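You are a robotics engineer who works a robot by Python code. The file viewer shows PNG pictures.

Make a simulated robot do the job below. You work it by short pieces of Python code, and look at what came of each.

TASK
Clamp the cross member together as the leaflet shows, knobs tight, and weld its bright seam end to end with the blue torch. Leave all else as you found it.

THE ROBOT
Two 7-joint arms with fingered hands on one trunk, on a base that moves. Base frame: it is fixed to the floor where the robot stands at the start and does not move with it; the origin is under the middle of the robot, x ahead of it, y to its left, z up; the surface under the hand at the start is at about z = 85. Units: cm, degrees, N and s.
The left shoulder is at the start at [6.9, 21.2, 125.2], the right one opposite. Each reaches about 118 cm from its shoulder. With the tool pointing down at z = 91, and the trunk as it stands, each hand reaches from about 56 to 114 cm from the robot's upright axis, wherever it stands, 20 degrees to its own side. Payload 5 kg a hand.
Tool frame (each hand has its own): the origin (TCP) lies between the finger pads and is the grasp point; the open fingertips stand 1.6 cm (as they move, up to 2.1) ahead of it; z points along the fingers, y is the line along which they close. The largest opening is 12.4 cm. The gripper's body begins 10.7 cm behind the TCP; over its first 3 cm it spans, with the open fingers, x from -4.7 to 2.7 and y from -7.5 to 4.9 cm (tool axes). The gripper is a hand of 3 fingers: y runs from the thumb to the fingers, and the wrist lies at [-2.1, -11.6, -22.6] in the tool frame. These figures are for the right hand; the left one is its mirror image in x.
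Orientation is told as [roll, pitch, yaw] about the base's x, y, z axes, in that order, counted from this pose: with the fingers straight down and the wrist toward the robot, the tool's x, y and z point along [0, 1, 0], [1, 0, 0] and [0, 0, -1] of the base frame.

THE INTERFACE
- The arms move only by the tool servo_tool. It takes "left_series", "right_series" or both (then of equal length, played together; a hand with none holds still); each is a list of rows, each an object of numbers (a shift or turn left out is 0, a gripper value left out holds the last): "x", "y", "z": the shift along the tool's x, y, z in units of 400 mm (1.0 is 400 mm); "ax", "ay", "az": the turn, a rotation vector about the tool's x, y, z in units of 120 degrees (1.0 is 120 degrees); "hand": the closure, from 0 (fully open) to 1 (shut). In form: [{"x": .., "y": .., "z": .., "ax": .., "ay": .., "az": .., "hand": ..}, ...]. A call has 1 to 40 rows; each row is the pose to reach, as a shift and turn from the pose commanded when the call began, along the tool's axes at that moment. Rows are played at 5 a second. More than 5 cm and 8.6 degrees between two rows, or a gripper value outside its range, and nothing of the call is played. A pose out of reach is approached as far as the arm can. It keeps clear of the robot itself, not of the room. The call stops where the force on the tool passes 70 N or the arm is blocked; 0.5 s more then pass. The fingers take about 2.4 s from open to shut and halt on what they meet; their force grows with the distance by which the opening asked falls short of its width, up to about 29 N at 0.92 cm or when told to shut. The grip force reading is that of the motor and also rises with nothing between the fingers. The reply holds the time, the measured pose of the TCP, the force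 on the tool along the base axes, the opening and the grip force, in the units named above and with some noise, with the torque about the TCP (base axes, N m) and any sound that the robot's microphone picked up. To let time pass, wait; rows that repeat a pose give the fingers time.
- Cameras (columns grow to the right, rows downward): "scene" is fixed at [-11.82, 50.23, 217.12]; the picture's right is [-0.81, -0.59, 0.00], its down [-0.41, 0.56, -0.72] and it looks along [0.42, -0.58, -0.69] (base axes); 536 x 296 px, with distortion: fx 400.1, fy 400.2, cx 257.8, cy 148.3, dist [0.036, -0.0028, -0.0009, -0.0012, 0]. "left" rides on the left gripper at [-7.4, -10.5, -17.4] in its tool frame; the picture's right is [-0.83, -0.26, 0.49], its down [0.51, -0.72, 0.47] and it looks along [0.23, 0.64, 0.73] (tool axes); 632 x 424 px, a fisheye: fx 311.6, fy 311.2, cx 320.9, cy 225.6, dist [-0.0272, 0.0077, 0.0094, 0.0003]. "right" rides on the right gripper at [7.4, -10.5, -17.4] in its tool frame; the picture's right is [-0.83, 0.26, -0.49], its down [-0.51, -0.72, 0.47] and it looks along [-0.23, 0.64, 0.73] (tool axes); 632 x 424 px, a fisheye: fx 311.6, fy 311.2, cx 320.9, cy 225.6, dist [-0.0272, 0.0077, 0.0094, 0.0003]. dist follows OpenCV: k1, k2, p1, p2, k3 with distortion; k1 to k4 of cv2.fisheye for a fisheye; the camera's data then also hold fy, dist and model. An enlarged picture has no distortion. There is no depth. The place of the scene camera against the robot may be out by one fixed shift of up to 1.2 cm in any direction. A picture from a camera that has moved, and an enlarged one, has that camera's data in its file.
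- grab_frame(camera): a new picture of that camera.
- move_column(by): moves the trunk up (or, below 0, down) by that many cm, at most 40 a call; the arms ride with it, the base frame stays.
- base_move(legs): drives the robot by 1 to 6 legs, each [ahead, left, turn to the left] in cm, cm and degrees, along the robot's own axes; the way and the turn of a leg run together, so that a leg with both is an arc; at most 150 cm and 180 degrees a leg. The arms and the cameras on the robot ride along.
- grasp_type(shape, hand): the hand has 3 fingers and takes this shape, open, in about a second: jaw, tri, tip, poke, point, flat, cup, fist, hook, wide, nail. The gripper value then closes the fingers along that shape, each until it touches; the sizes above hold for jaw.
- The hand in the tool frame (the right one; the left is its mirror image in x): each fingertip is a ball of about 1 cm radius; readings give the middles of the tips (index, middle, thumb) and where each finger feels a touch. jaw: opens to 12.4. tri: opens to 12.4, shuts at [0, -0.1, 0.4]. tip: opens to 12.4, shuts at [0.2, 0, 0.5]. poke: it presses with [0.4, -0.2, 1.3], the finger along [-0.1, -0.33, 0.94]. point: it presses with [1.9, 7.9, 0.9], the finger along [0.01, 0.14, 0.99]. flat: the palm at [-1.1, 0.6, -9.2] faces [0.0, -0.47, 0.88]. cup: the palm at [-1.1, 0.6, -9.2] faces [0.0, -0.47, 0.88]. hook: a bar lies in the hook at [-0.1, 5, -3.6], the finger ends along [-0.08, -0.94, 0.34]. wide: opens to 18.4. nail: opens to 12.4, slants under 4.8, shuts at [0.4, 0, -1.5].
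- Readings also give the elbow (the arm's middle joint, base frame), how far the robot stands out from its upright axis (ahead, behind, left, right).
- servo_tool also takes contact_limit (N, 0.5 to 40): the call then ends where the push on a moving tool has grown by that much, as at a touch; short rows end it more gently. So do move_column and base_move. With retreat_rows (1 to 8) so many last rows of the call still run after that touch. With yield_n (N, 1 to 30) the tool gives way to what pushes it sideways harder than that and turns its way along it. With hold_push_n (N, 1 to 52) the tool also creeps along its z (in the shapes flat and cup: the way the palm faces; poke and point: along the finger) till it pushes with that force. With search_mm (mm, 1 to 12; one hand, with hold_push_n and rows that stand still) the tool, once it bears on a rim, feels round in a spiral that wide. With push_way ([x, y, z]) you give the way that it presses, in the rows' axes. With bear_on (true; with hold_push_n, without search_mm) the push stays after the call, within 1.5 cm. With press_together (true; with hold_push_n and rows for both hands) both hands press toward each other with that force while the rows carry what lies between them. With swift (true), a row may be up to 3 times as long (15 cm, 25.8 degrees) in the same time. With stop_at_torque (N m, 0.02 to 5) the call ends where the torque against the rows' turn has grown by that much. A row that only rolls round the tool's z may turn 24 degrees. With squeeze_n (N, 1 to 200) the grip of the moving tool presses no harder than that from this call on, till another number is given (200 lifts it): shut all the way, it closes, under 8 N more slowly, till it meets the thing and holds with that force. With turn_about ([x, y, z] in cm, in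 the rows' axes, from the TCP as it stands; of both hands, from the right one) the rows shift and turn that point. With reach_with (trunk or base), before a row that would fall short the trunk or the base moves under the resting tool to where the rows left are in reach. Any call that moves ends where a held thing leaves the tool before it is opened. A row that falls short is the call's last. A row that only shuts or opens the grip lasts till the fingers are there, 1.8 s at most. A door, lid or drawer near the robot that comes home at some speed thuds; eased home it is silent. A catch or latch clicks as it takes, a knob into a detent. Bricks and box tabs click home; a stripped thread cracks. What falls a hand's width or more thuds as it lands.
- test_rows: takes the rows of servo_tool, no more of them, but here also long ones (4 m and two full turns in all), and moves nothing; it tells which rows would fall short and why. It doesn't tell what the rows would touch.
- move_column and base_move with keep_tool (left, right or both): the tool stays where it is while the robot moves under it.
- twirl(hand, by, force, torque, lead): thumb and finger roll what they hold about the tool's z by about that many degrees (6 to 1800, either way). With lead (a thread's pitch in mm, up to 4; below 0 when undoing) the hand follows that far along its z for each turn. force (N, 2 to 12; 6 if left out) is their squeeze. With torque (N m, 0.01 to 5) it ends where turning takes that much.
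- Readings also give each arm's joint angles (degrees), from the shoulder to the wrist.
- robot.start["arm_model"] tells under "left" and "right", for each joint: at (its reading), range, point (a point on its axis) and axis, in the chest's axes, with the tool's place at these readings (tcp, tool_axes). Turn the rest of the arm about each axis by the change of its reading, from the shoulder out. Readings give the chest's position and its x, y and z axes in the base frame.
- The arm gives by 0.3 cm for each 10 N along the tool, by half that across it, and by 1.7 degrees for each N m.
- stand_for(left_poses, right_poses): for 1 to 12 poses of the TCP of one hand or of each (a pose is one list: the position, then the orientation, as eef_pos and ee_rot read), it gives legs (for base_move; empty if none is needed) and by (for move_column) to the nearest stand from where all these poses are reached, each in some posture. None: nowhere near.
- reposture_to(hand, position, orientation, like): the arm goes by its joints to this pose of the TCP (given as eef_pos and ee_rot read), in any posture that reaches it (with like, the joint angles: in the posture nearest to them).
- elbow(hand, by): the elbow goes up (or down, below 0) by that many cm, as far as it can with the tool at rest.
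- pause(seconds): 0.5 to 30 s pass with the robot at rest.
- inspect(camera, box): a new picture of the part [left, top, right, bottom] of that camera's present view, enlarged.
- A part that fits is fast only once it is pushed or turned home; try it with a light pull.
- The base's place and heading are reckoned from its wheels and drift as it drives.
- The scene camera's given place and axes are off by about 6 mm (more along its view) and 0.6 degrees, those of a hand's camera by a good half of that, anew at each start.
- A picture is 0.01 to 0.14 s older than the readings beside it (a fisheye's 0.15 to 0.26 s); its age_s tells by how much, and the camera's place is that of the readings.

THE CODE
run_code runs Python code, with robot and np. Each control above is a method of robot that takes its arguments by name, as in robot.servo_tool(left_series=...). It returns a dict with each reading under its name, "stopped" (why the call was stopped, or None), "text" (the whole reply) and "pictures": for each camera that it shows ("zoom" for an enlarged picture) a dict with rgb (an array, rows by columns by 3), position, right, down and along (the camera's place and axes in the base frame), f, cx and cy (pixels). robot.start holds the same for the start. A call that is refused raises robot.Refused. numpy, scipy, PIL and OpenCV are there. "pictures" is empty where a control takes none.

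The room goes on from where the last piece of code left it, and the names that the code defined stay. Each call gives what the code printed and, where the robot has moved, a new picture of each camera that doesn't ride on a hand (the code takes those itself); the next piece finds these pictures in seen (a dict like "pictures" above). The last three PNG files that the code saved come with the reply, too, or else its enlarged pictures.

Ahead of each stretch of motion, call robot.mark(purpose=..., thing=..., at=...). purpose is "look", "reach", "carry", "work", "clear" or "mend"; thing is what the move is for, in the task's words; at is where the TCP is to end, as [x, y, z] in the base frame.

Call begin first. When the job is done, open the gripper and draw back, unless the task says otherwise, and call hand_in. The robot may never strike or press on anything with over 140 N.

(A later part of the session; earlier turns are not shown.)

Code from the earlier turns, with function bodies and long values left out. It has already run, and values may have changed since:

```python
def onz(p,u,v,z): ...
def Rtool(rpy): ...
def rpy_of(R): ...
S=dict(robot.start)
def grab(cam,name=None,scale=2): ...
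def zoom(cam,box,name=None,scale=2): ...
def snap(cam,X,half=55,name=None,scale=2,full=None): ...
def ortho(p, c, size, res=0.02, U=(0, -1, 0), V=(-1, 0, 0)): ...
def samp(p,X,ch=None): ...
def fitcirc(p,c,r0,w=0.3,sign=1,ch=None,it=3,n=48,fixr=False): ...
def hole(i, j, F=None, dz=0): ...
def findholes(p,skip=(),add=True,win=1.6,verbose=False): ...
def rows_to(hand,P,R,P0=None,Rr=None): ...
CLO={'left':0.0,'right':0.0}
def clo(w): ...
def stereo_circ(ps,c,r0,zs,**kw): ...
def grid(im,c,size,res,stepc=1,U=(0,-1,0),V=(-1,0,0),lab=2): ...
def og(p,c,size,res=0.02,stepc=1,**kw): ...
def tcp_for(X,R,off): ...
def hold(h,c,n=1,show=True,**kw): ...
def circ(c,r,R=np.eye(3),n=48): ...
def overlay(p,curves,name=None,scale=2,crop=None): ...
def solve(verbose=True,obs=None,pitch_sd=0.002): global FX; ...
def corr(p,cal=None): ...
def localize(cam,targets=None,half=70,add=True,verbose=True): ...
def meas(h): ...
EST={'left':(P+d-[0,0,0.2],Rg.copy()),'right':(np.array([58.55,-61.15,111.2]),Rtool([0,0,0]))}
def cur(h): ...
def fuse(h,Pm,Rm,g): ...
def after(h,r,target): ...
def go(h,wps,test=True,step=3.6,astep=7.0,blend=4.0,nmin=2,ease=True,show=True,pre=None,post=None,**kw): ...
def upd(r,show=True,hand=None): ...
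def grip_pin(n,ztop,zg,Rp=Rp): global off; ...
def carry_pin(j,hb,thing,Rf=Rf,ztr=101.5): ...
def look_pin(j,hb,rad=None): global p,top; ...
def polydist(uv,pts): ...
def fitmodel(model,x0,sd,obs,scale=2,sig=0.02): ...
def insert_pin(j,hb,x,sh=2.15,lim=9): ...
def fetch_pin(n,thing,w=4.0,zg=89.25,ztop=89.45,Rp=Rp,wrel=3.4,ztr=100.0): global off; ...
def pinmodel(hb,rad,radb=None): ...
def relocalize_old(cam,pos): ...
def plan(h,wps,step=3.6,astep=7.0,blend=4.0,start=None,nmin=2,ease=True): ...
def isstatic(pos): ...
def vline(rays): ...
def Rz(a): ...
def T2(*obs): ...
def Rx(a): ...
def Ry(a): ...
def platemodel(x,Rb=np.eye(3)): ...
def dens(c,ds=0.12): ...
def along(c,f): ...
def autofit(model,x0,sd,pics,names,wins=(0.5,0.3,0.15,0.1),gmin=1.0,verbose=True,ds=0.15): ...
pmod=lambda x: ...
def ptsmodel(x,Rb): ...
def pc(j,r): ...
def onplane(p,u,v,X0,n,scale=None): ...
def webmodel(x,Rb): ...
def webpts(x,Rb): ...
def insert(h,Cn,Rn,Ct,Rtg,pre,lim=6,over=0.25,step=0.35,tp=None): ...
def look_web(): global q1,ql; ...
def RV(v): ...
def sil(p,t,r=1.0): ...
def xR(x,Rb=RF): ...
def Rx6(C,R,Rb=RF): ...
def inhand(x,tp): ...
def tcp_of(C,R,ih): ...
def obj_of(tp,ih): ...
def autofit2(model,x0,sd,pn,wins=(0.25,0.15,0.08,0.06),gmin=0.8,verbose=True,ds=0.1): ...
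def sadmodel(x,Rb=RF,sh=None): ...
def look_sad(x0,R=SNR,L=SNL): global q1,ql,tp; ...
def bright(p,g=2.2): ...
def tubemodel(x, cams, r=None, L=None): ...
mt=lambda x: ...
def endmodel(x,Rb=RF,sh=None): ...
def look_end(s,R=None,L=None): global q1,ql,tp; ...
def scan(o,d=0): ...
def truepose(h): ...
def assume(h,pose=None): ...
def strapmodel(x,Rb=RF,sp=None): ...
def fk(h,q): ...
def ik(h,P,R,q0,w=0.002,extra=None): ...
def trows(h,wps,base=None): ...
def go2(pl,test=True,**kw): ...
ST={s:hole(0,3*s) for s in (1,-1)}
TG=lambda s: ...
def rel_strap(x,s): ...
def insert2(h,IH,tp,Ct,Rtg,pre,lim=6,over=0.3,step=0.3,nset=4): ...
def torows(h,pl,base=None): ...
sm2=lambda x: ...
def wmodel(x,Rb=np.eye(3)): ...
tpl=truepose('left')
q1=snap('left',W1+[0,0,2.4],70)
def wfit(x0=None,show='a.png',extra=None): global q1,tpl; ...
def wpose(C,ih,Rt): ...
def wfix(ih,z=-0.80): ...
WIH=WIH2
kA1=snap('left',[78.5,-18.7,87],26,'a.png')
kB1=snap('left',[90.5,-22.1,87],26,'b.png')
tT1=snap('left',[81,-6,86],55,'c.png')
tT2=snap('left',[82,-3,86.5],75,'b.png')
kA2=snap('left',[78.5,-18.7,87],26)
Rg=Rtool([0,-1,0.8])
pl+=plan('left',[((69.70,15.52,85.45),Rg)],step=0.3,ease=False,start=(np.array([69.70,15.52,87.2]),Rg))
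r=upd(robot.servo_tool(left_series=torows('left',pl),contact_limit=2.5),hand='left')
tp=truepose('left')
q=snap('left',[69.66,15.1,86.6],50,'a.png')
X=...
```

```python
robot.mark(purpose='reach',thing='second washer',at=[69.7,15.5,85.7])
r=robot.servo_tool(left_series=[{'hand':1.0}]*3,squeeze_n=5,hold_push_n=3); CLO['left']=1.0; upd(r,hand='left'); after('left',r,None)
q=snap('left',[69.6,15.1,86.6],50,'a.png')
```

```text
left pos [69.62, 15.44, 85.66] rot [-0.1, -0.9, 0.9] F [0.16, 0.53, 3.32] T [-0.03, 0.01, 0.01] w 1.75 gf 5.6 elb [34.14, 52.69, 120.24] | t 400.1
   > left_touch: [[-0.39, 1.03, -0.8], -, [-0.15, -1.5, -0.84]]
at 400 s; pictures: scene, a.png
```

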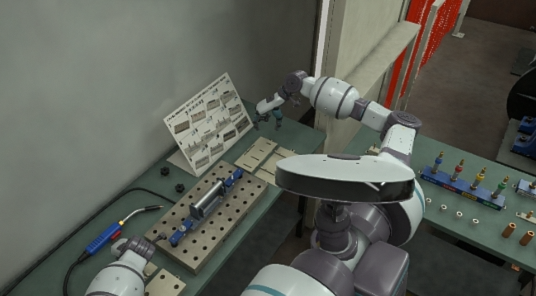

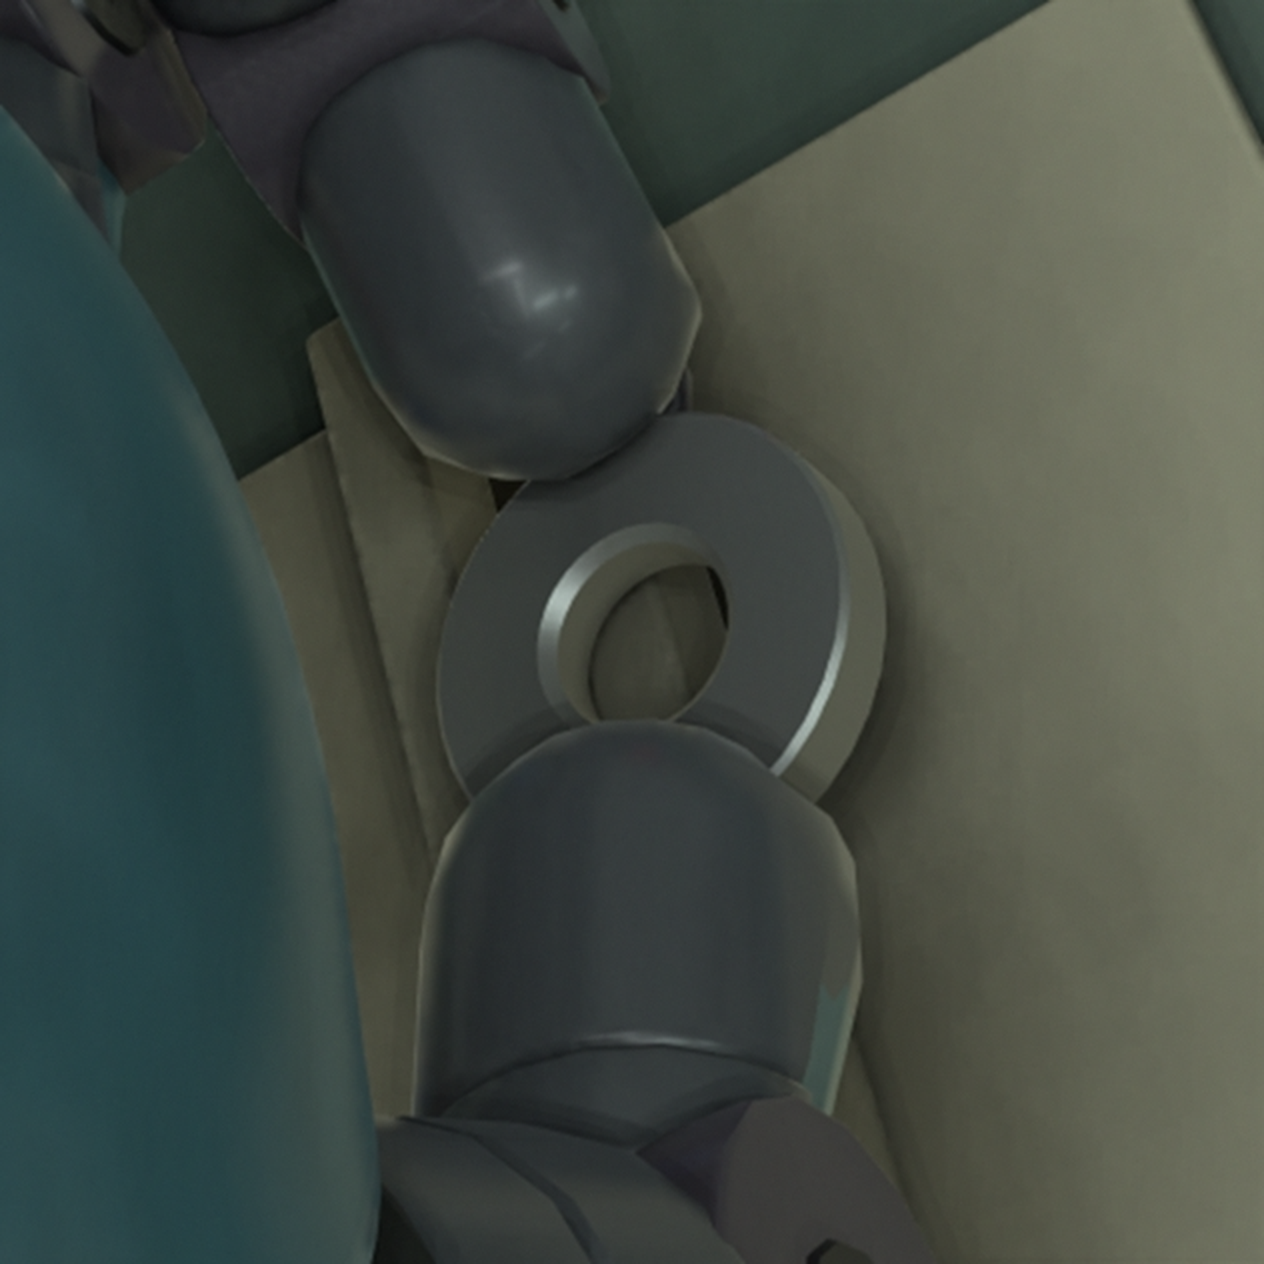

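```python
P,R=cur('left')
robot.mark(purpose='carry',thing='second washer',at=[61.3,-32.3,97.0])
r=go('left',[(P+[0,0,4.0],None)],step=0.8,ease=1); print(r['stopped'])
print(localize('left',targets=[hole(2,4),hole(1,4),hole(2,3),hole(1,3),hole(2,2),hole(-1,4)],half=55,add=False))
print(WIH)
x,ih=wfit(); print(wfix(ih[0]))
```

```text
left pos [69.71, 15.59, 89.64] rot [-0.1, -0.9, 0.9] F [-1.1, -0.1, 1.2] T [0.02, 0.0, 0.01] w 1.65 gf 5.1 elb [34.22, 53.75, 121.68] | t 401.8
   > left_touch: [[-0.14, 0.94, -0.58], -, [0.05, -1.51, -0.58]]
None
localized left 12 holes; dev [ 0.08 -0.07  0.05  0.02  0.03  0.  ] err 0.005
[ 0.08 -0.07  0.05  0.02  0.03  0.  ]
(array([-0.62, -0.37, -1.02]), array([-0.09,  0.05, -0.99]))
autofit [69.3  14.96 90.55  2.44  1.89] inliers 99/126 sd [0.07 0.04 0.1  1.53 2.53]
in hand [-0.66 -0.31 -0.99] tilt about y,x [-2.54  2.72]
[-0.58 -0.19 -0.8 ]
at 402 s; pictures: scene, a.png
```

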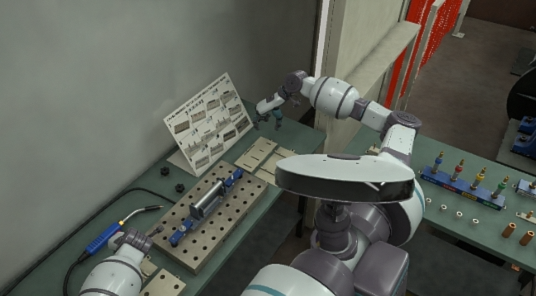

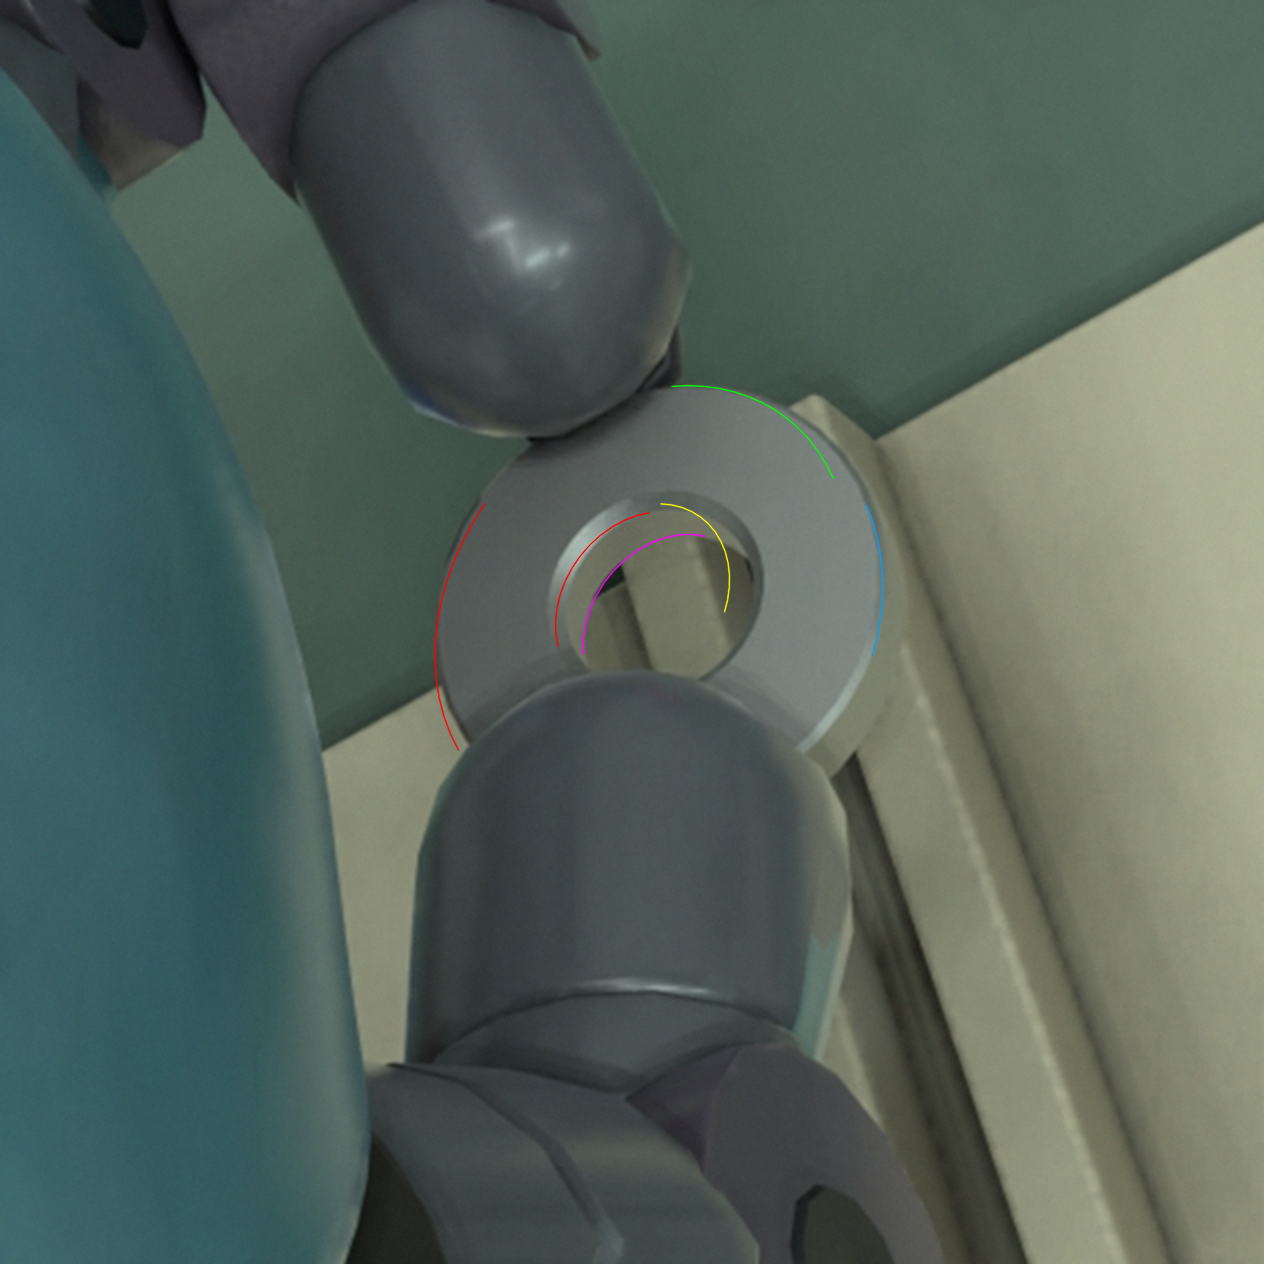

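```python
WIH=(np.array([-0.72,-0.28,-0.85]),np.array([-0.27,0.03,-0.96]))
x,ih=wfit(); print(wfix(ih[0]))
```

```text
autofit [69.33 14.85 90.44 16.   -0.19] inliers 121/131 sd [0.06 0.03 0.08 1.89 2.94]
in hand [-0.76 -0.28 -0.88] tilt about y,x [-16.07   0.4 ]
[-0.73 -0.23 -0.8 ]
at 402 s; pictures: a.png
```

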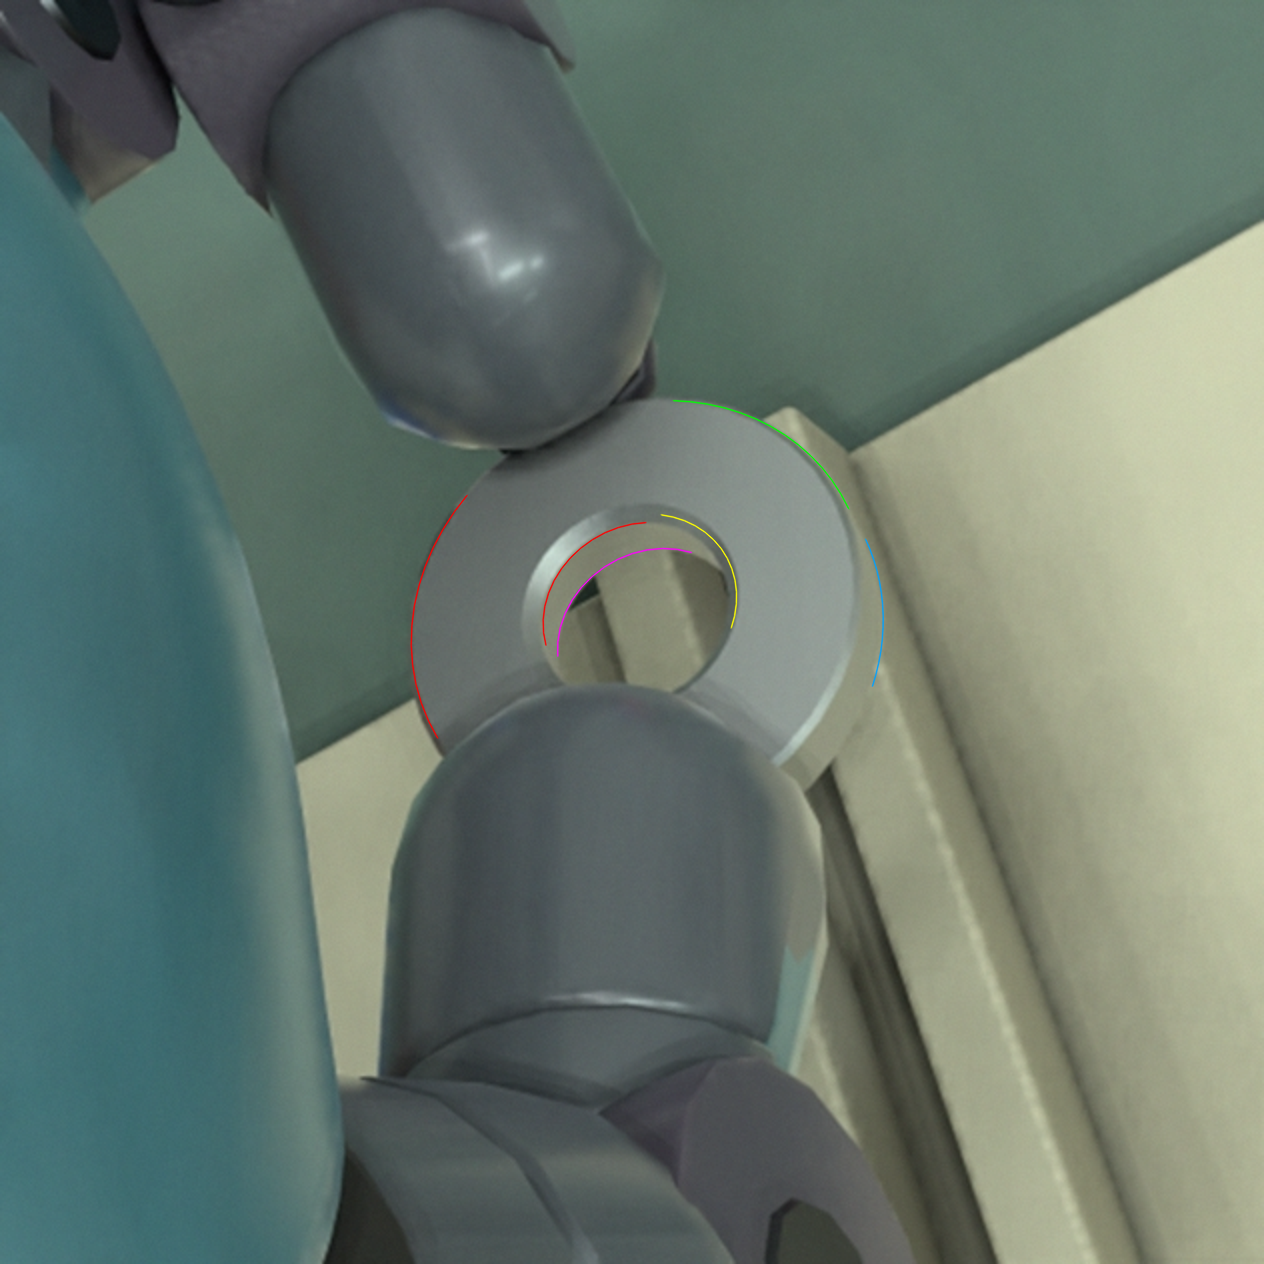

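```python
WIH=ih
r=upd(robot.pause(seconds=2),hand='left')
x,ih=wfit(); print(wfix(ih[0]))
```

```text
left pos [69.7, 15.57, 89.6] rot [-0.1, -0.9, 0.9] F [-0.07, -0.13, -0.15] T [-0.03, -0.04, -0.01] w 1.65 gf 5.2 elb [34.22, 53.75, 121.68] | t 403.8
   > left_touch: [[-0.22, 0.97, -0.64], -, [-0.02, -1.49, -0.66]]
autofit [69.4  14.74 90.46 16.28  0.97] inliers 122/132 sd [0.06 0.03 0.08 1.81 2.92]
in hand [-0.77 -0.29 -0.89] tilt about y,x [-16.39   1.57]
[-0.73 -0.24 -0.8 ]
at 404 s; pictures: scene, a.png
```

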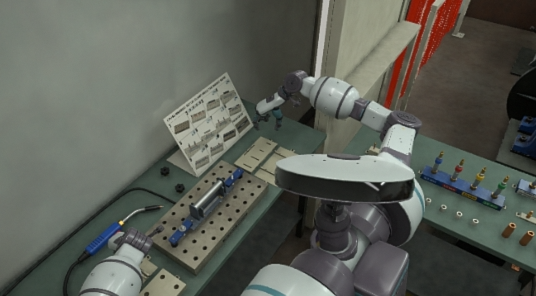

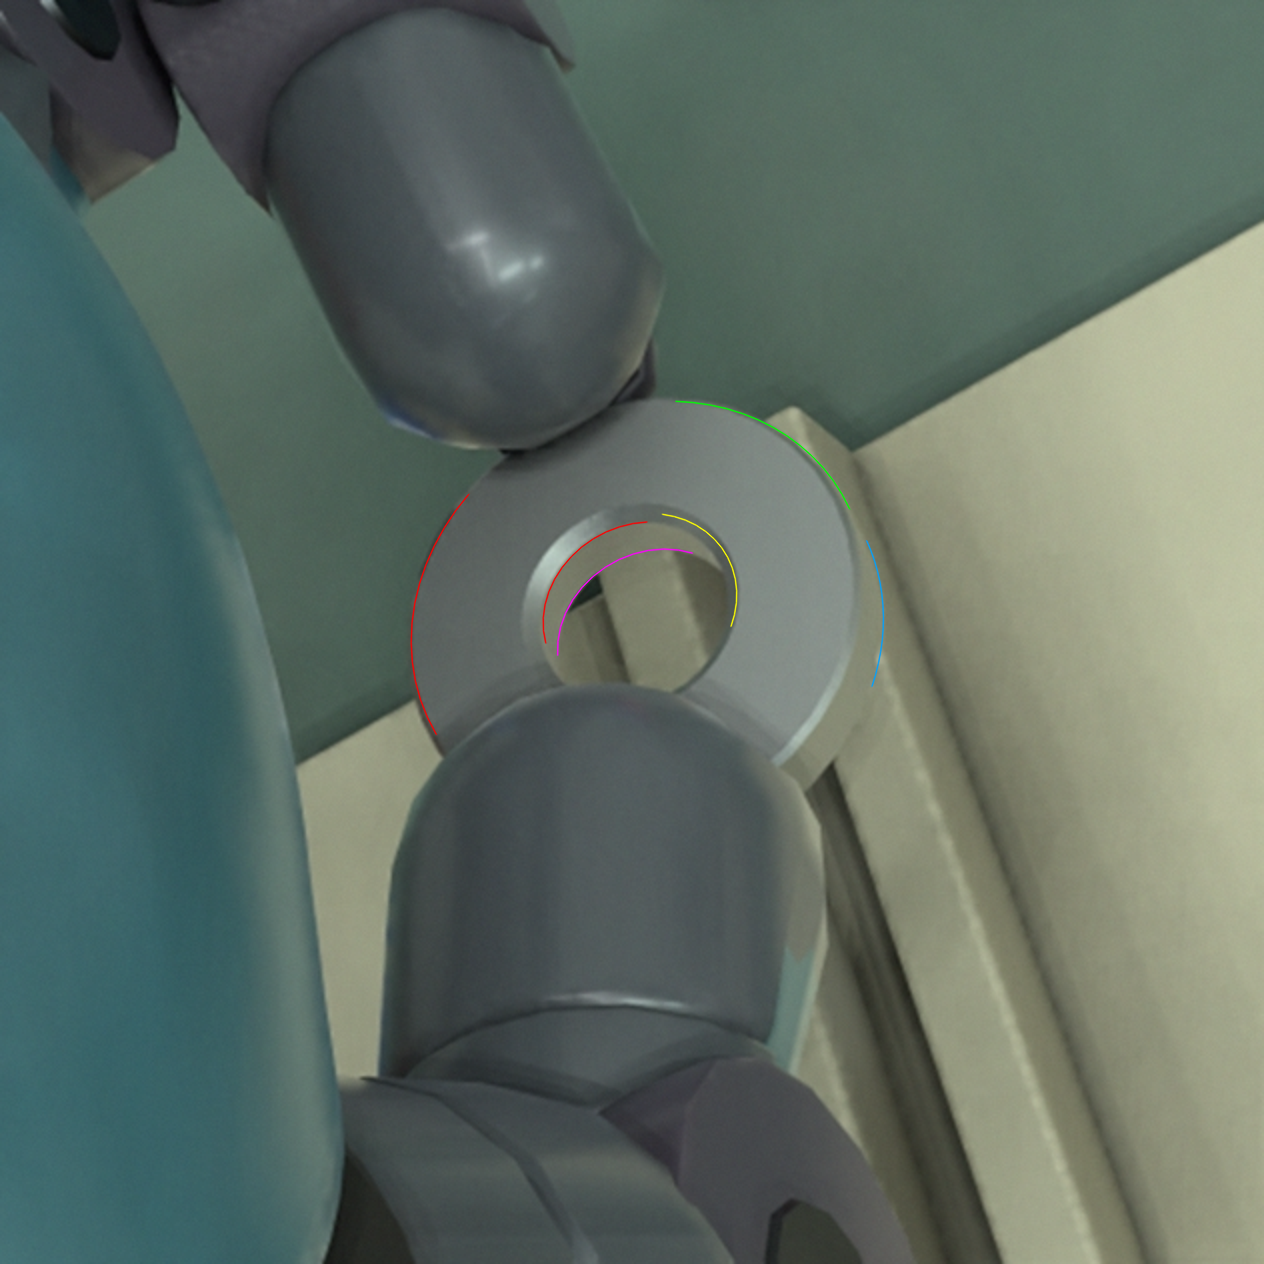

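```python
WIH=(wfix(ih[0],-0.83),ih[1]); print(WIH)
EST['left']=tpl
ihp=(WIH[0],np.array([-np.sin(np.radians(14)),0.015,-np.cos(np.radians(14))]))
Pw,Rw=wpose(np.r_[ST[-1][:2],97.0],ihp,Rtool([0,-1,0])); print(Pw,rpy_of(Rw))
robot.mark(purpose='carry',thing='second washer',at=[float(v) for v in Pw])
r=go('left',[((70,9,98.5),(-4,-1,0)),((69,-27,101),Rw),(Pw+[0,0,3.2],Rw),(Pw,Rw)],step=2.4); print(r['stopped'])
print(localize('left',targets=TG(-1),half=55,add=False))
x,ih=wfit(); print(wfix(ih[0]))
print(localize('right',add=False))
qr=snap('right',np.r_[ST[-1][:2],96],22,'b.png'); f=grab('left','c.png')
```

```text
(array([-0.74, -0.25, -0.83]), array([-0.28,  0.03, -0.96]))
[ 61.55 -32.15  96.02] [-14.    -0.86   0.23]
left pos [61.39, -32.23, 95.74] rot [-13.6, -0.7, 0.0] F [-0.8, 0.0, 1.3] T [-0.03, 0.04, -0.03] w 1.64 gf 5.2 elb [45.41, 19.29, 117.03] | t 410.1
   > left_touch: [[-0.21, 1.05, -0.59], -, [-0.03, -1.53, -0.56]]
None
localized left 12 holes; dev [-0.01 -0.02 -0.   -0.11 -0.05  0.01] err 0.003
[-0.01 -0.02 -0.   -0.11 -0.05  0.01]
autofit [ 61.09 -32.62  96.79   5.37   1.27] inliers 128/134 sd [0.05 0.02 0.08 1.81 2.72]
in hand [-0.78 -0.28 -0.83] tilt about y,x [-19.01   2.07]
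[-0.77 -0.26 -0.8 ]
localized right 24 holes; dev [-0.14 -0.05  0.08 -0.09  0.03 -0.06] err 0.004
[-0.14 -0.05  0.08 -0.09  0.03 -0.06]
at 410 s; pictures: scene, a.png, b.png, c.png
```

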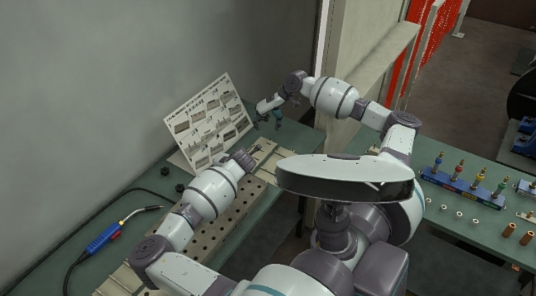

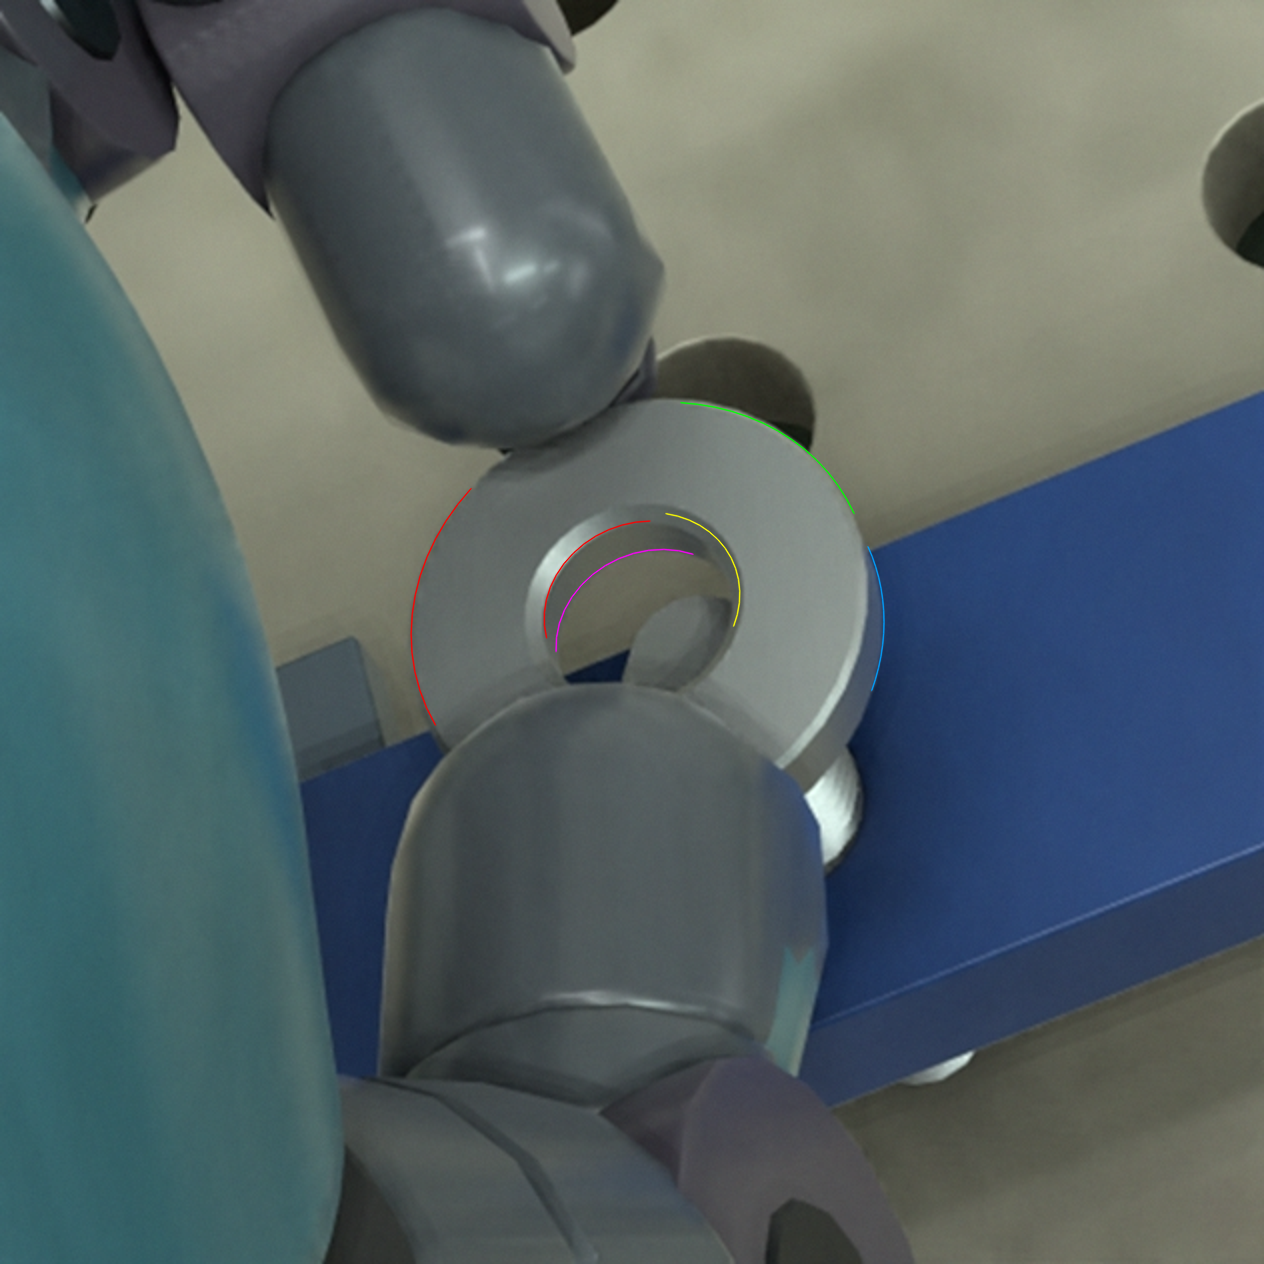

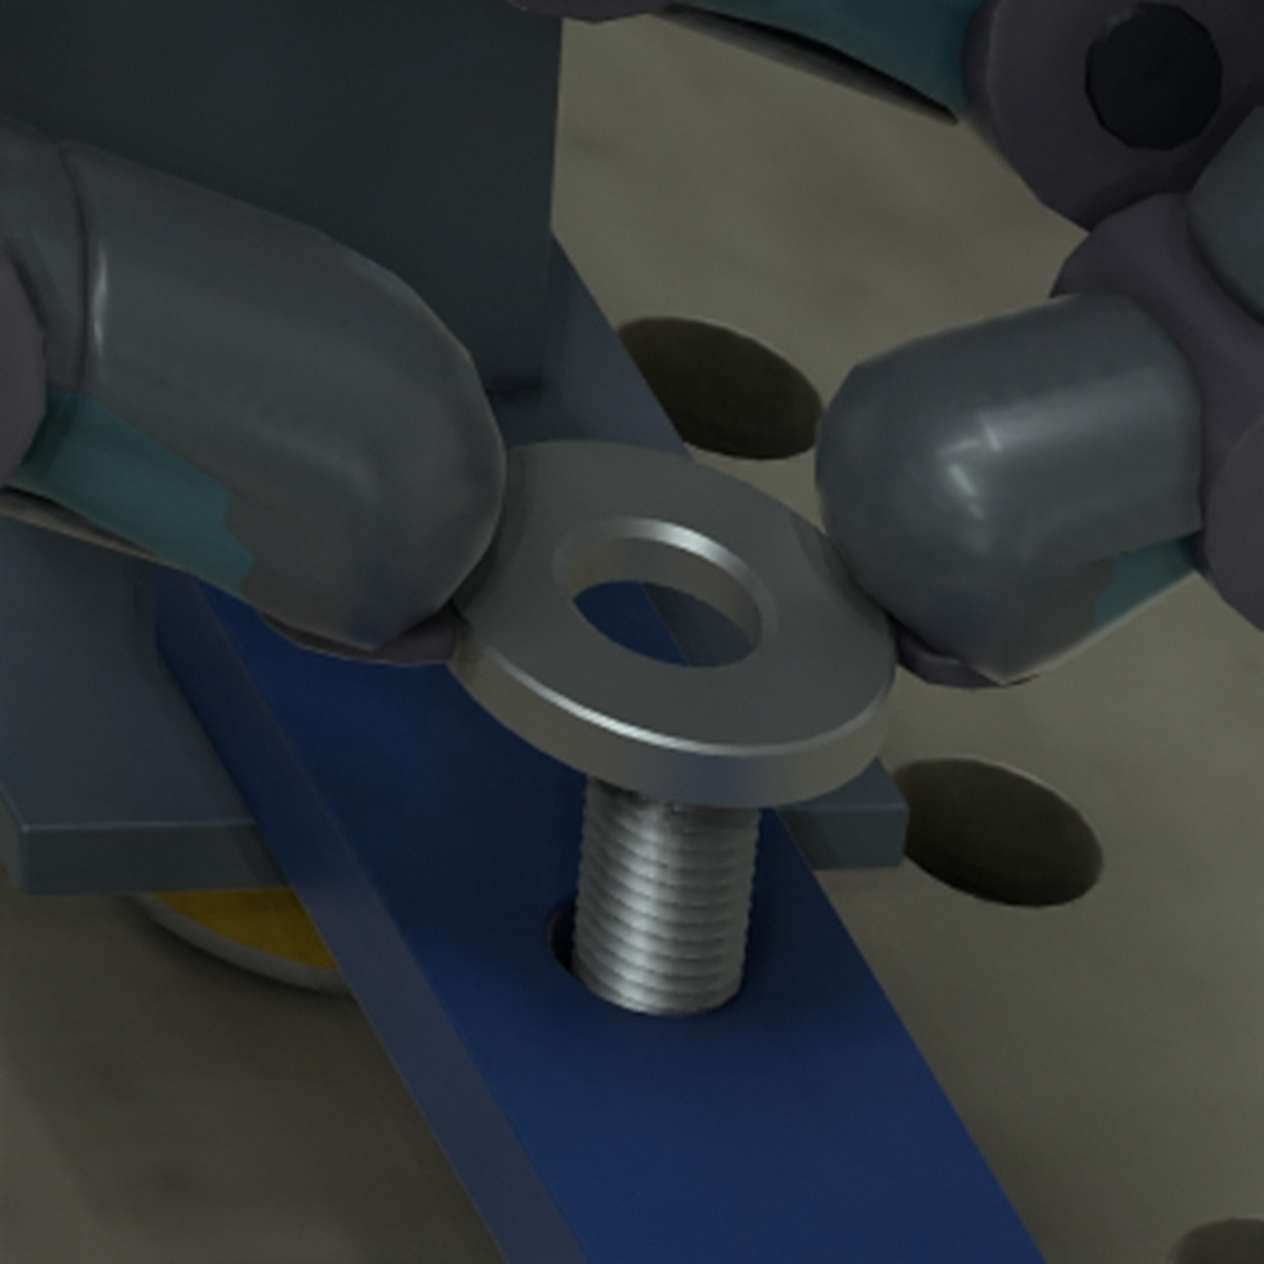

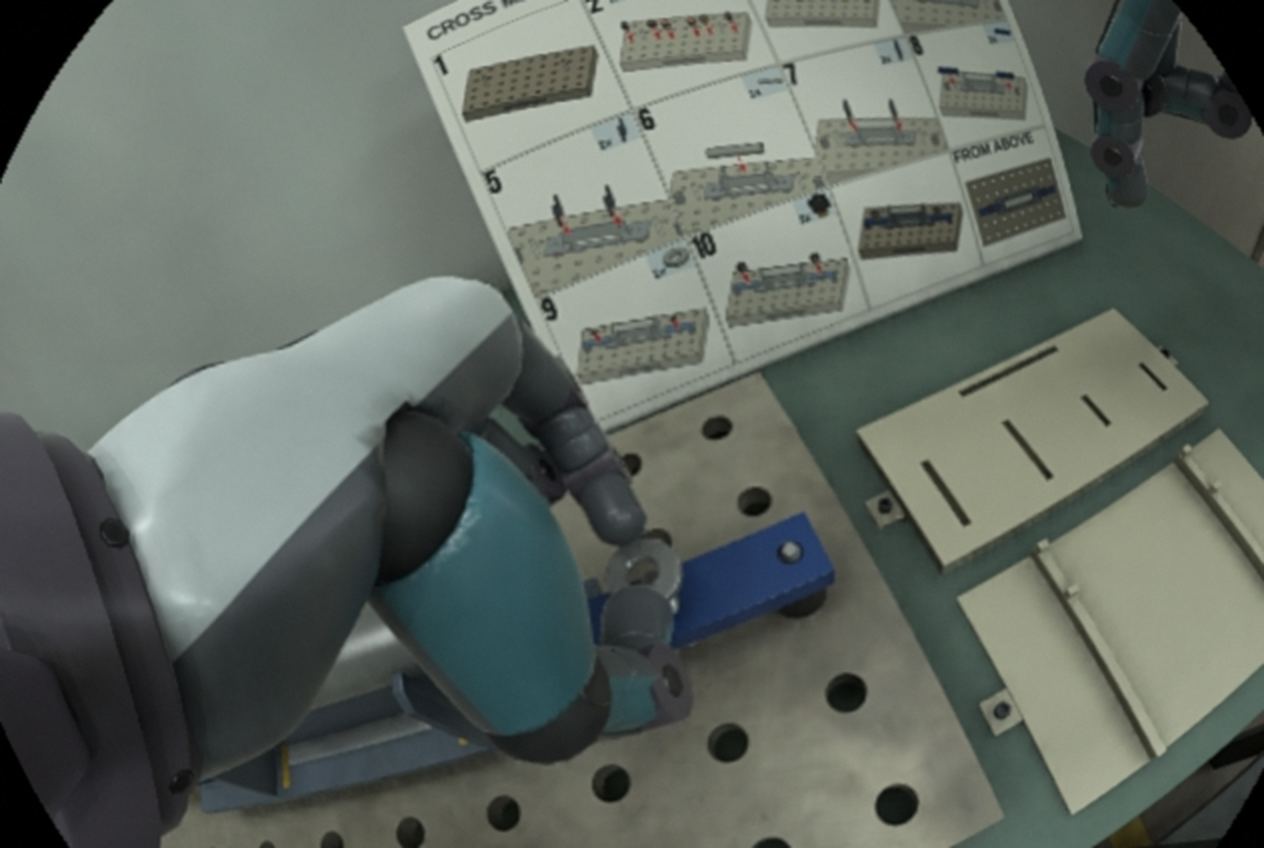

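```python
Wc,e=T2((q1,636,604),(qr,665,592)); print(Wc,e, tpl[1].T@(Wc-tpl[0]))
S3=np.r_[ST[-1][:2],95.6]
m=wmodel(np.r_[Wc,x[3:]])
overlay(bright(corr(qr),1.5),[m['out'],m['ch'],m['innb'],circ(S3,0.5),circ(S3-[0,0,1.98],0.5),circ(S3-[0,0,1.0],0.5)],'b.png')
overlay(bright(corr(q1),1.5),[m['out'],m['ch'],circ(S3,0.4),circ(S3-[0,0,.12],0.5),circ(S3-[0,0,1.98],0.5)],'a.png')
```

```text
[ 61.18 -32.58  96.6 ] 0.0 [-0.7  -0.2  -0.65]
at 410 s; pictures: b.png, a.png
```

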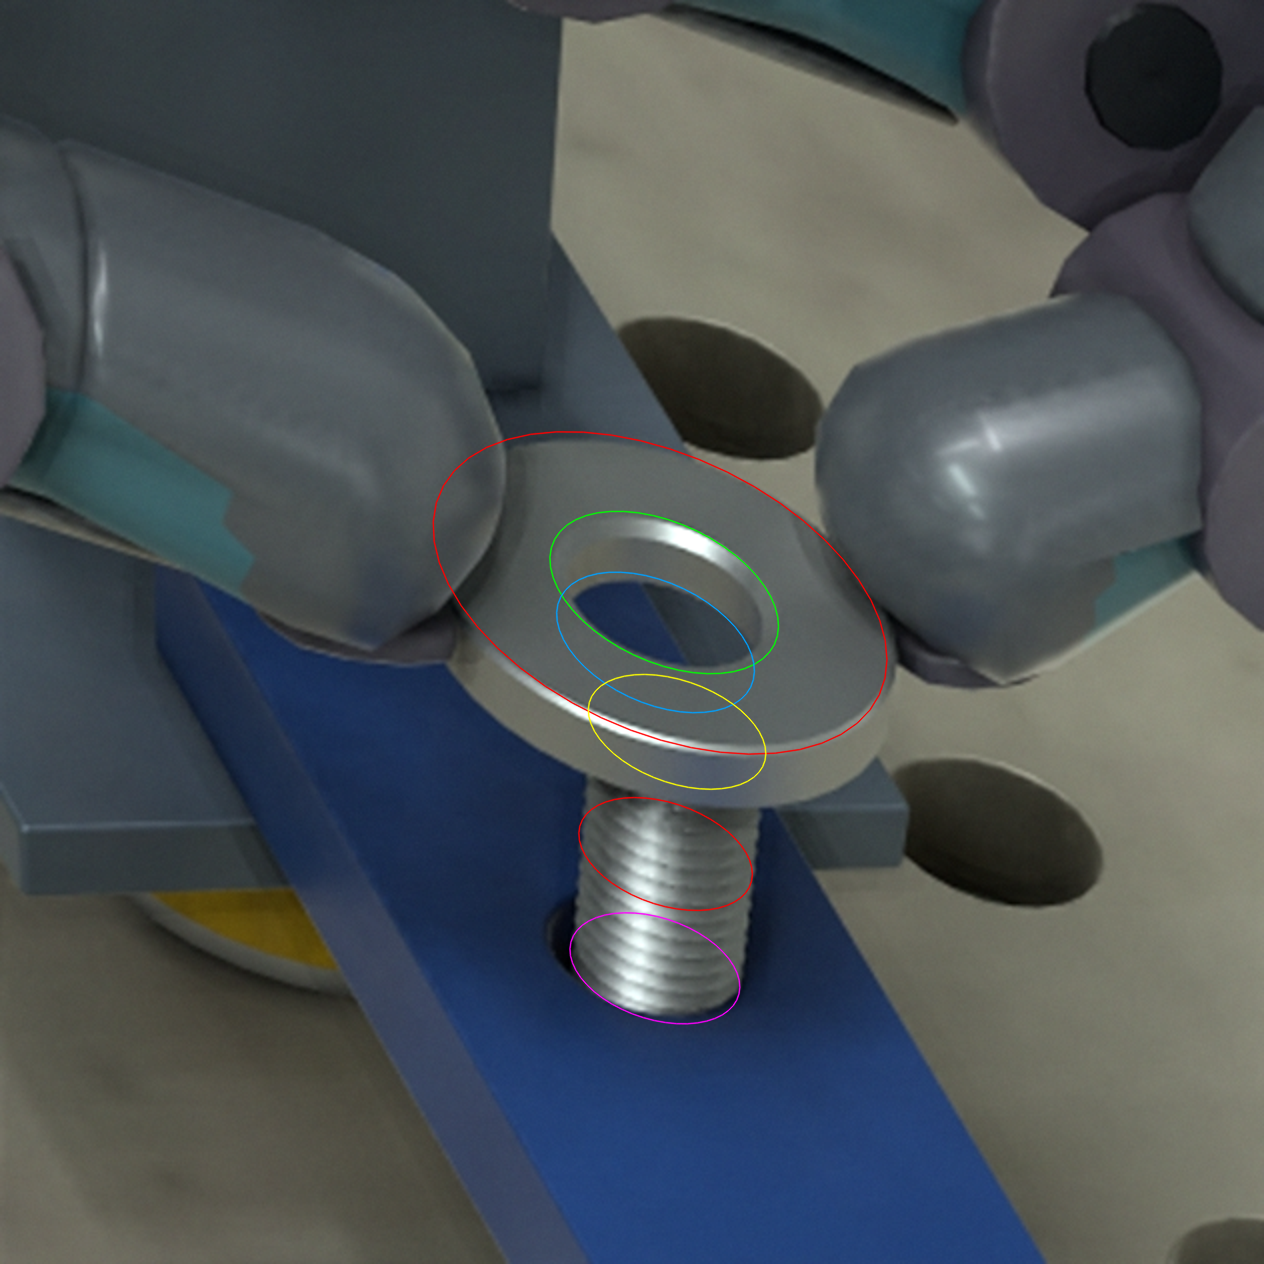

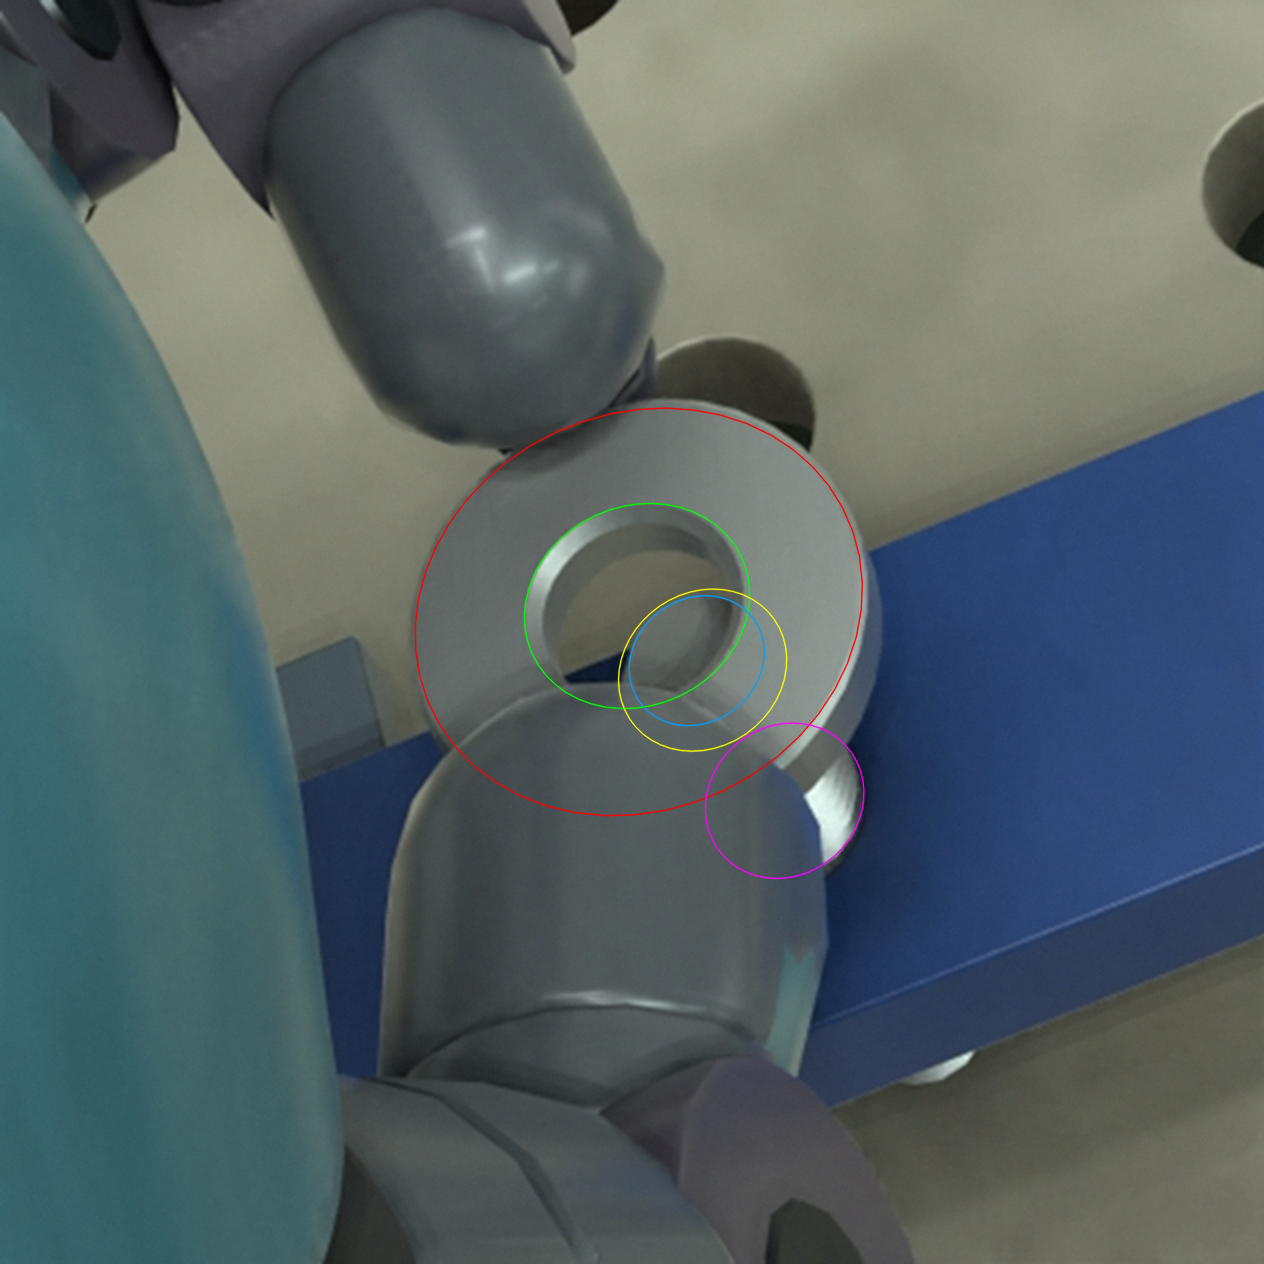

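```python
EST['left']=tpl; P0,R0=tpl
d=np.array([0.14,-0.10,0]); c=CLO['left']
pl=[(P0+d*0.8+[0,0,-0.05],R0,c),(P0+d+[0,0,-0.15],R0,c),(P0+d+[0,0,-0.3],R0,c)]
pl+=plan('left',[(P0+d+[0,0,-2.4],R0)],step=0.25,ease=False,start=(P0+d+[0,0,-0.3],R0))
robot.mark(purpose='carry',thing='second washer',at=[float(v) for v in pl[-1][0]])
r=upd(robot.servo_tool(left_series=torows('left',pl),contact_limit=2.5),hand='left'); after('left',r,pl[-1][:2]); print(r['stopped'])
qr=snap('right',np.r_[ST[-1][:2],95],22,'b.png'); q1=snap('left',np.r_[ST[-1][:2],94.5],50,'a.png')
```

```text
left pos [61.52, -32.31, 93.32] rot [-13.6, -0.7, 0.0] F [0.1, -0.4, 1.2] T [0.02, 0.02, 0.04] w 1.63 gf 5.7 elb [45.41, 19.09, 115.86] | t 412.7
   > left_touch: [[-0.24, 1.0, -0.58], -, [-0.08, -1.57, -0.65]]
None
at 413 s; pictures: scene, b.png, a.png
```

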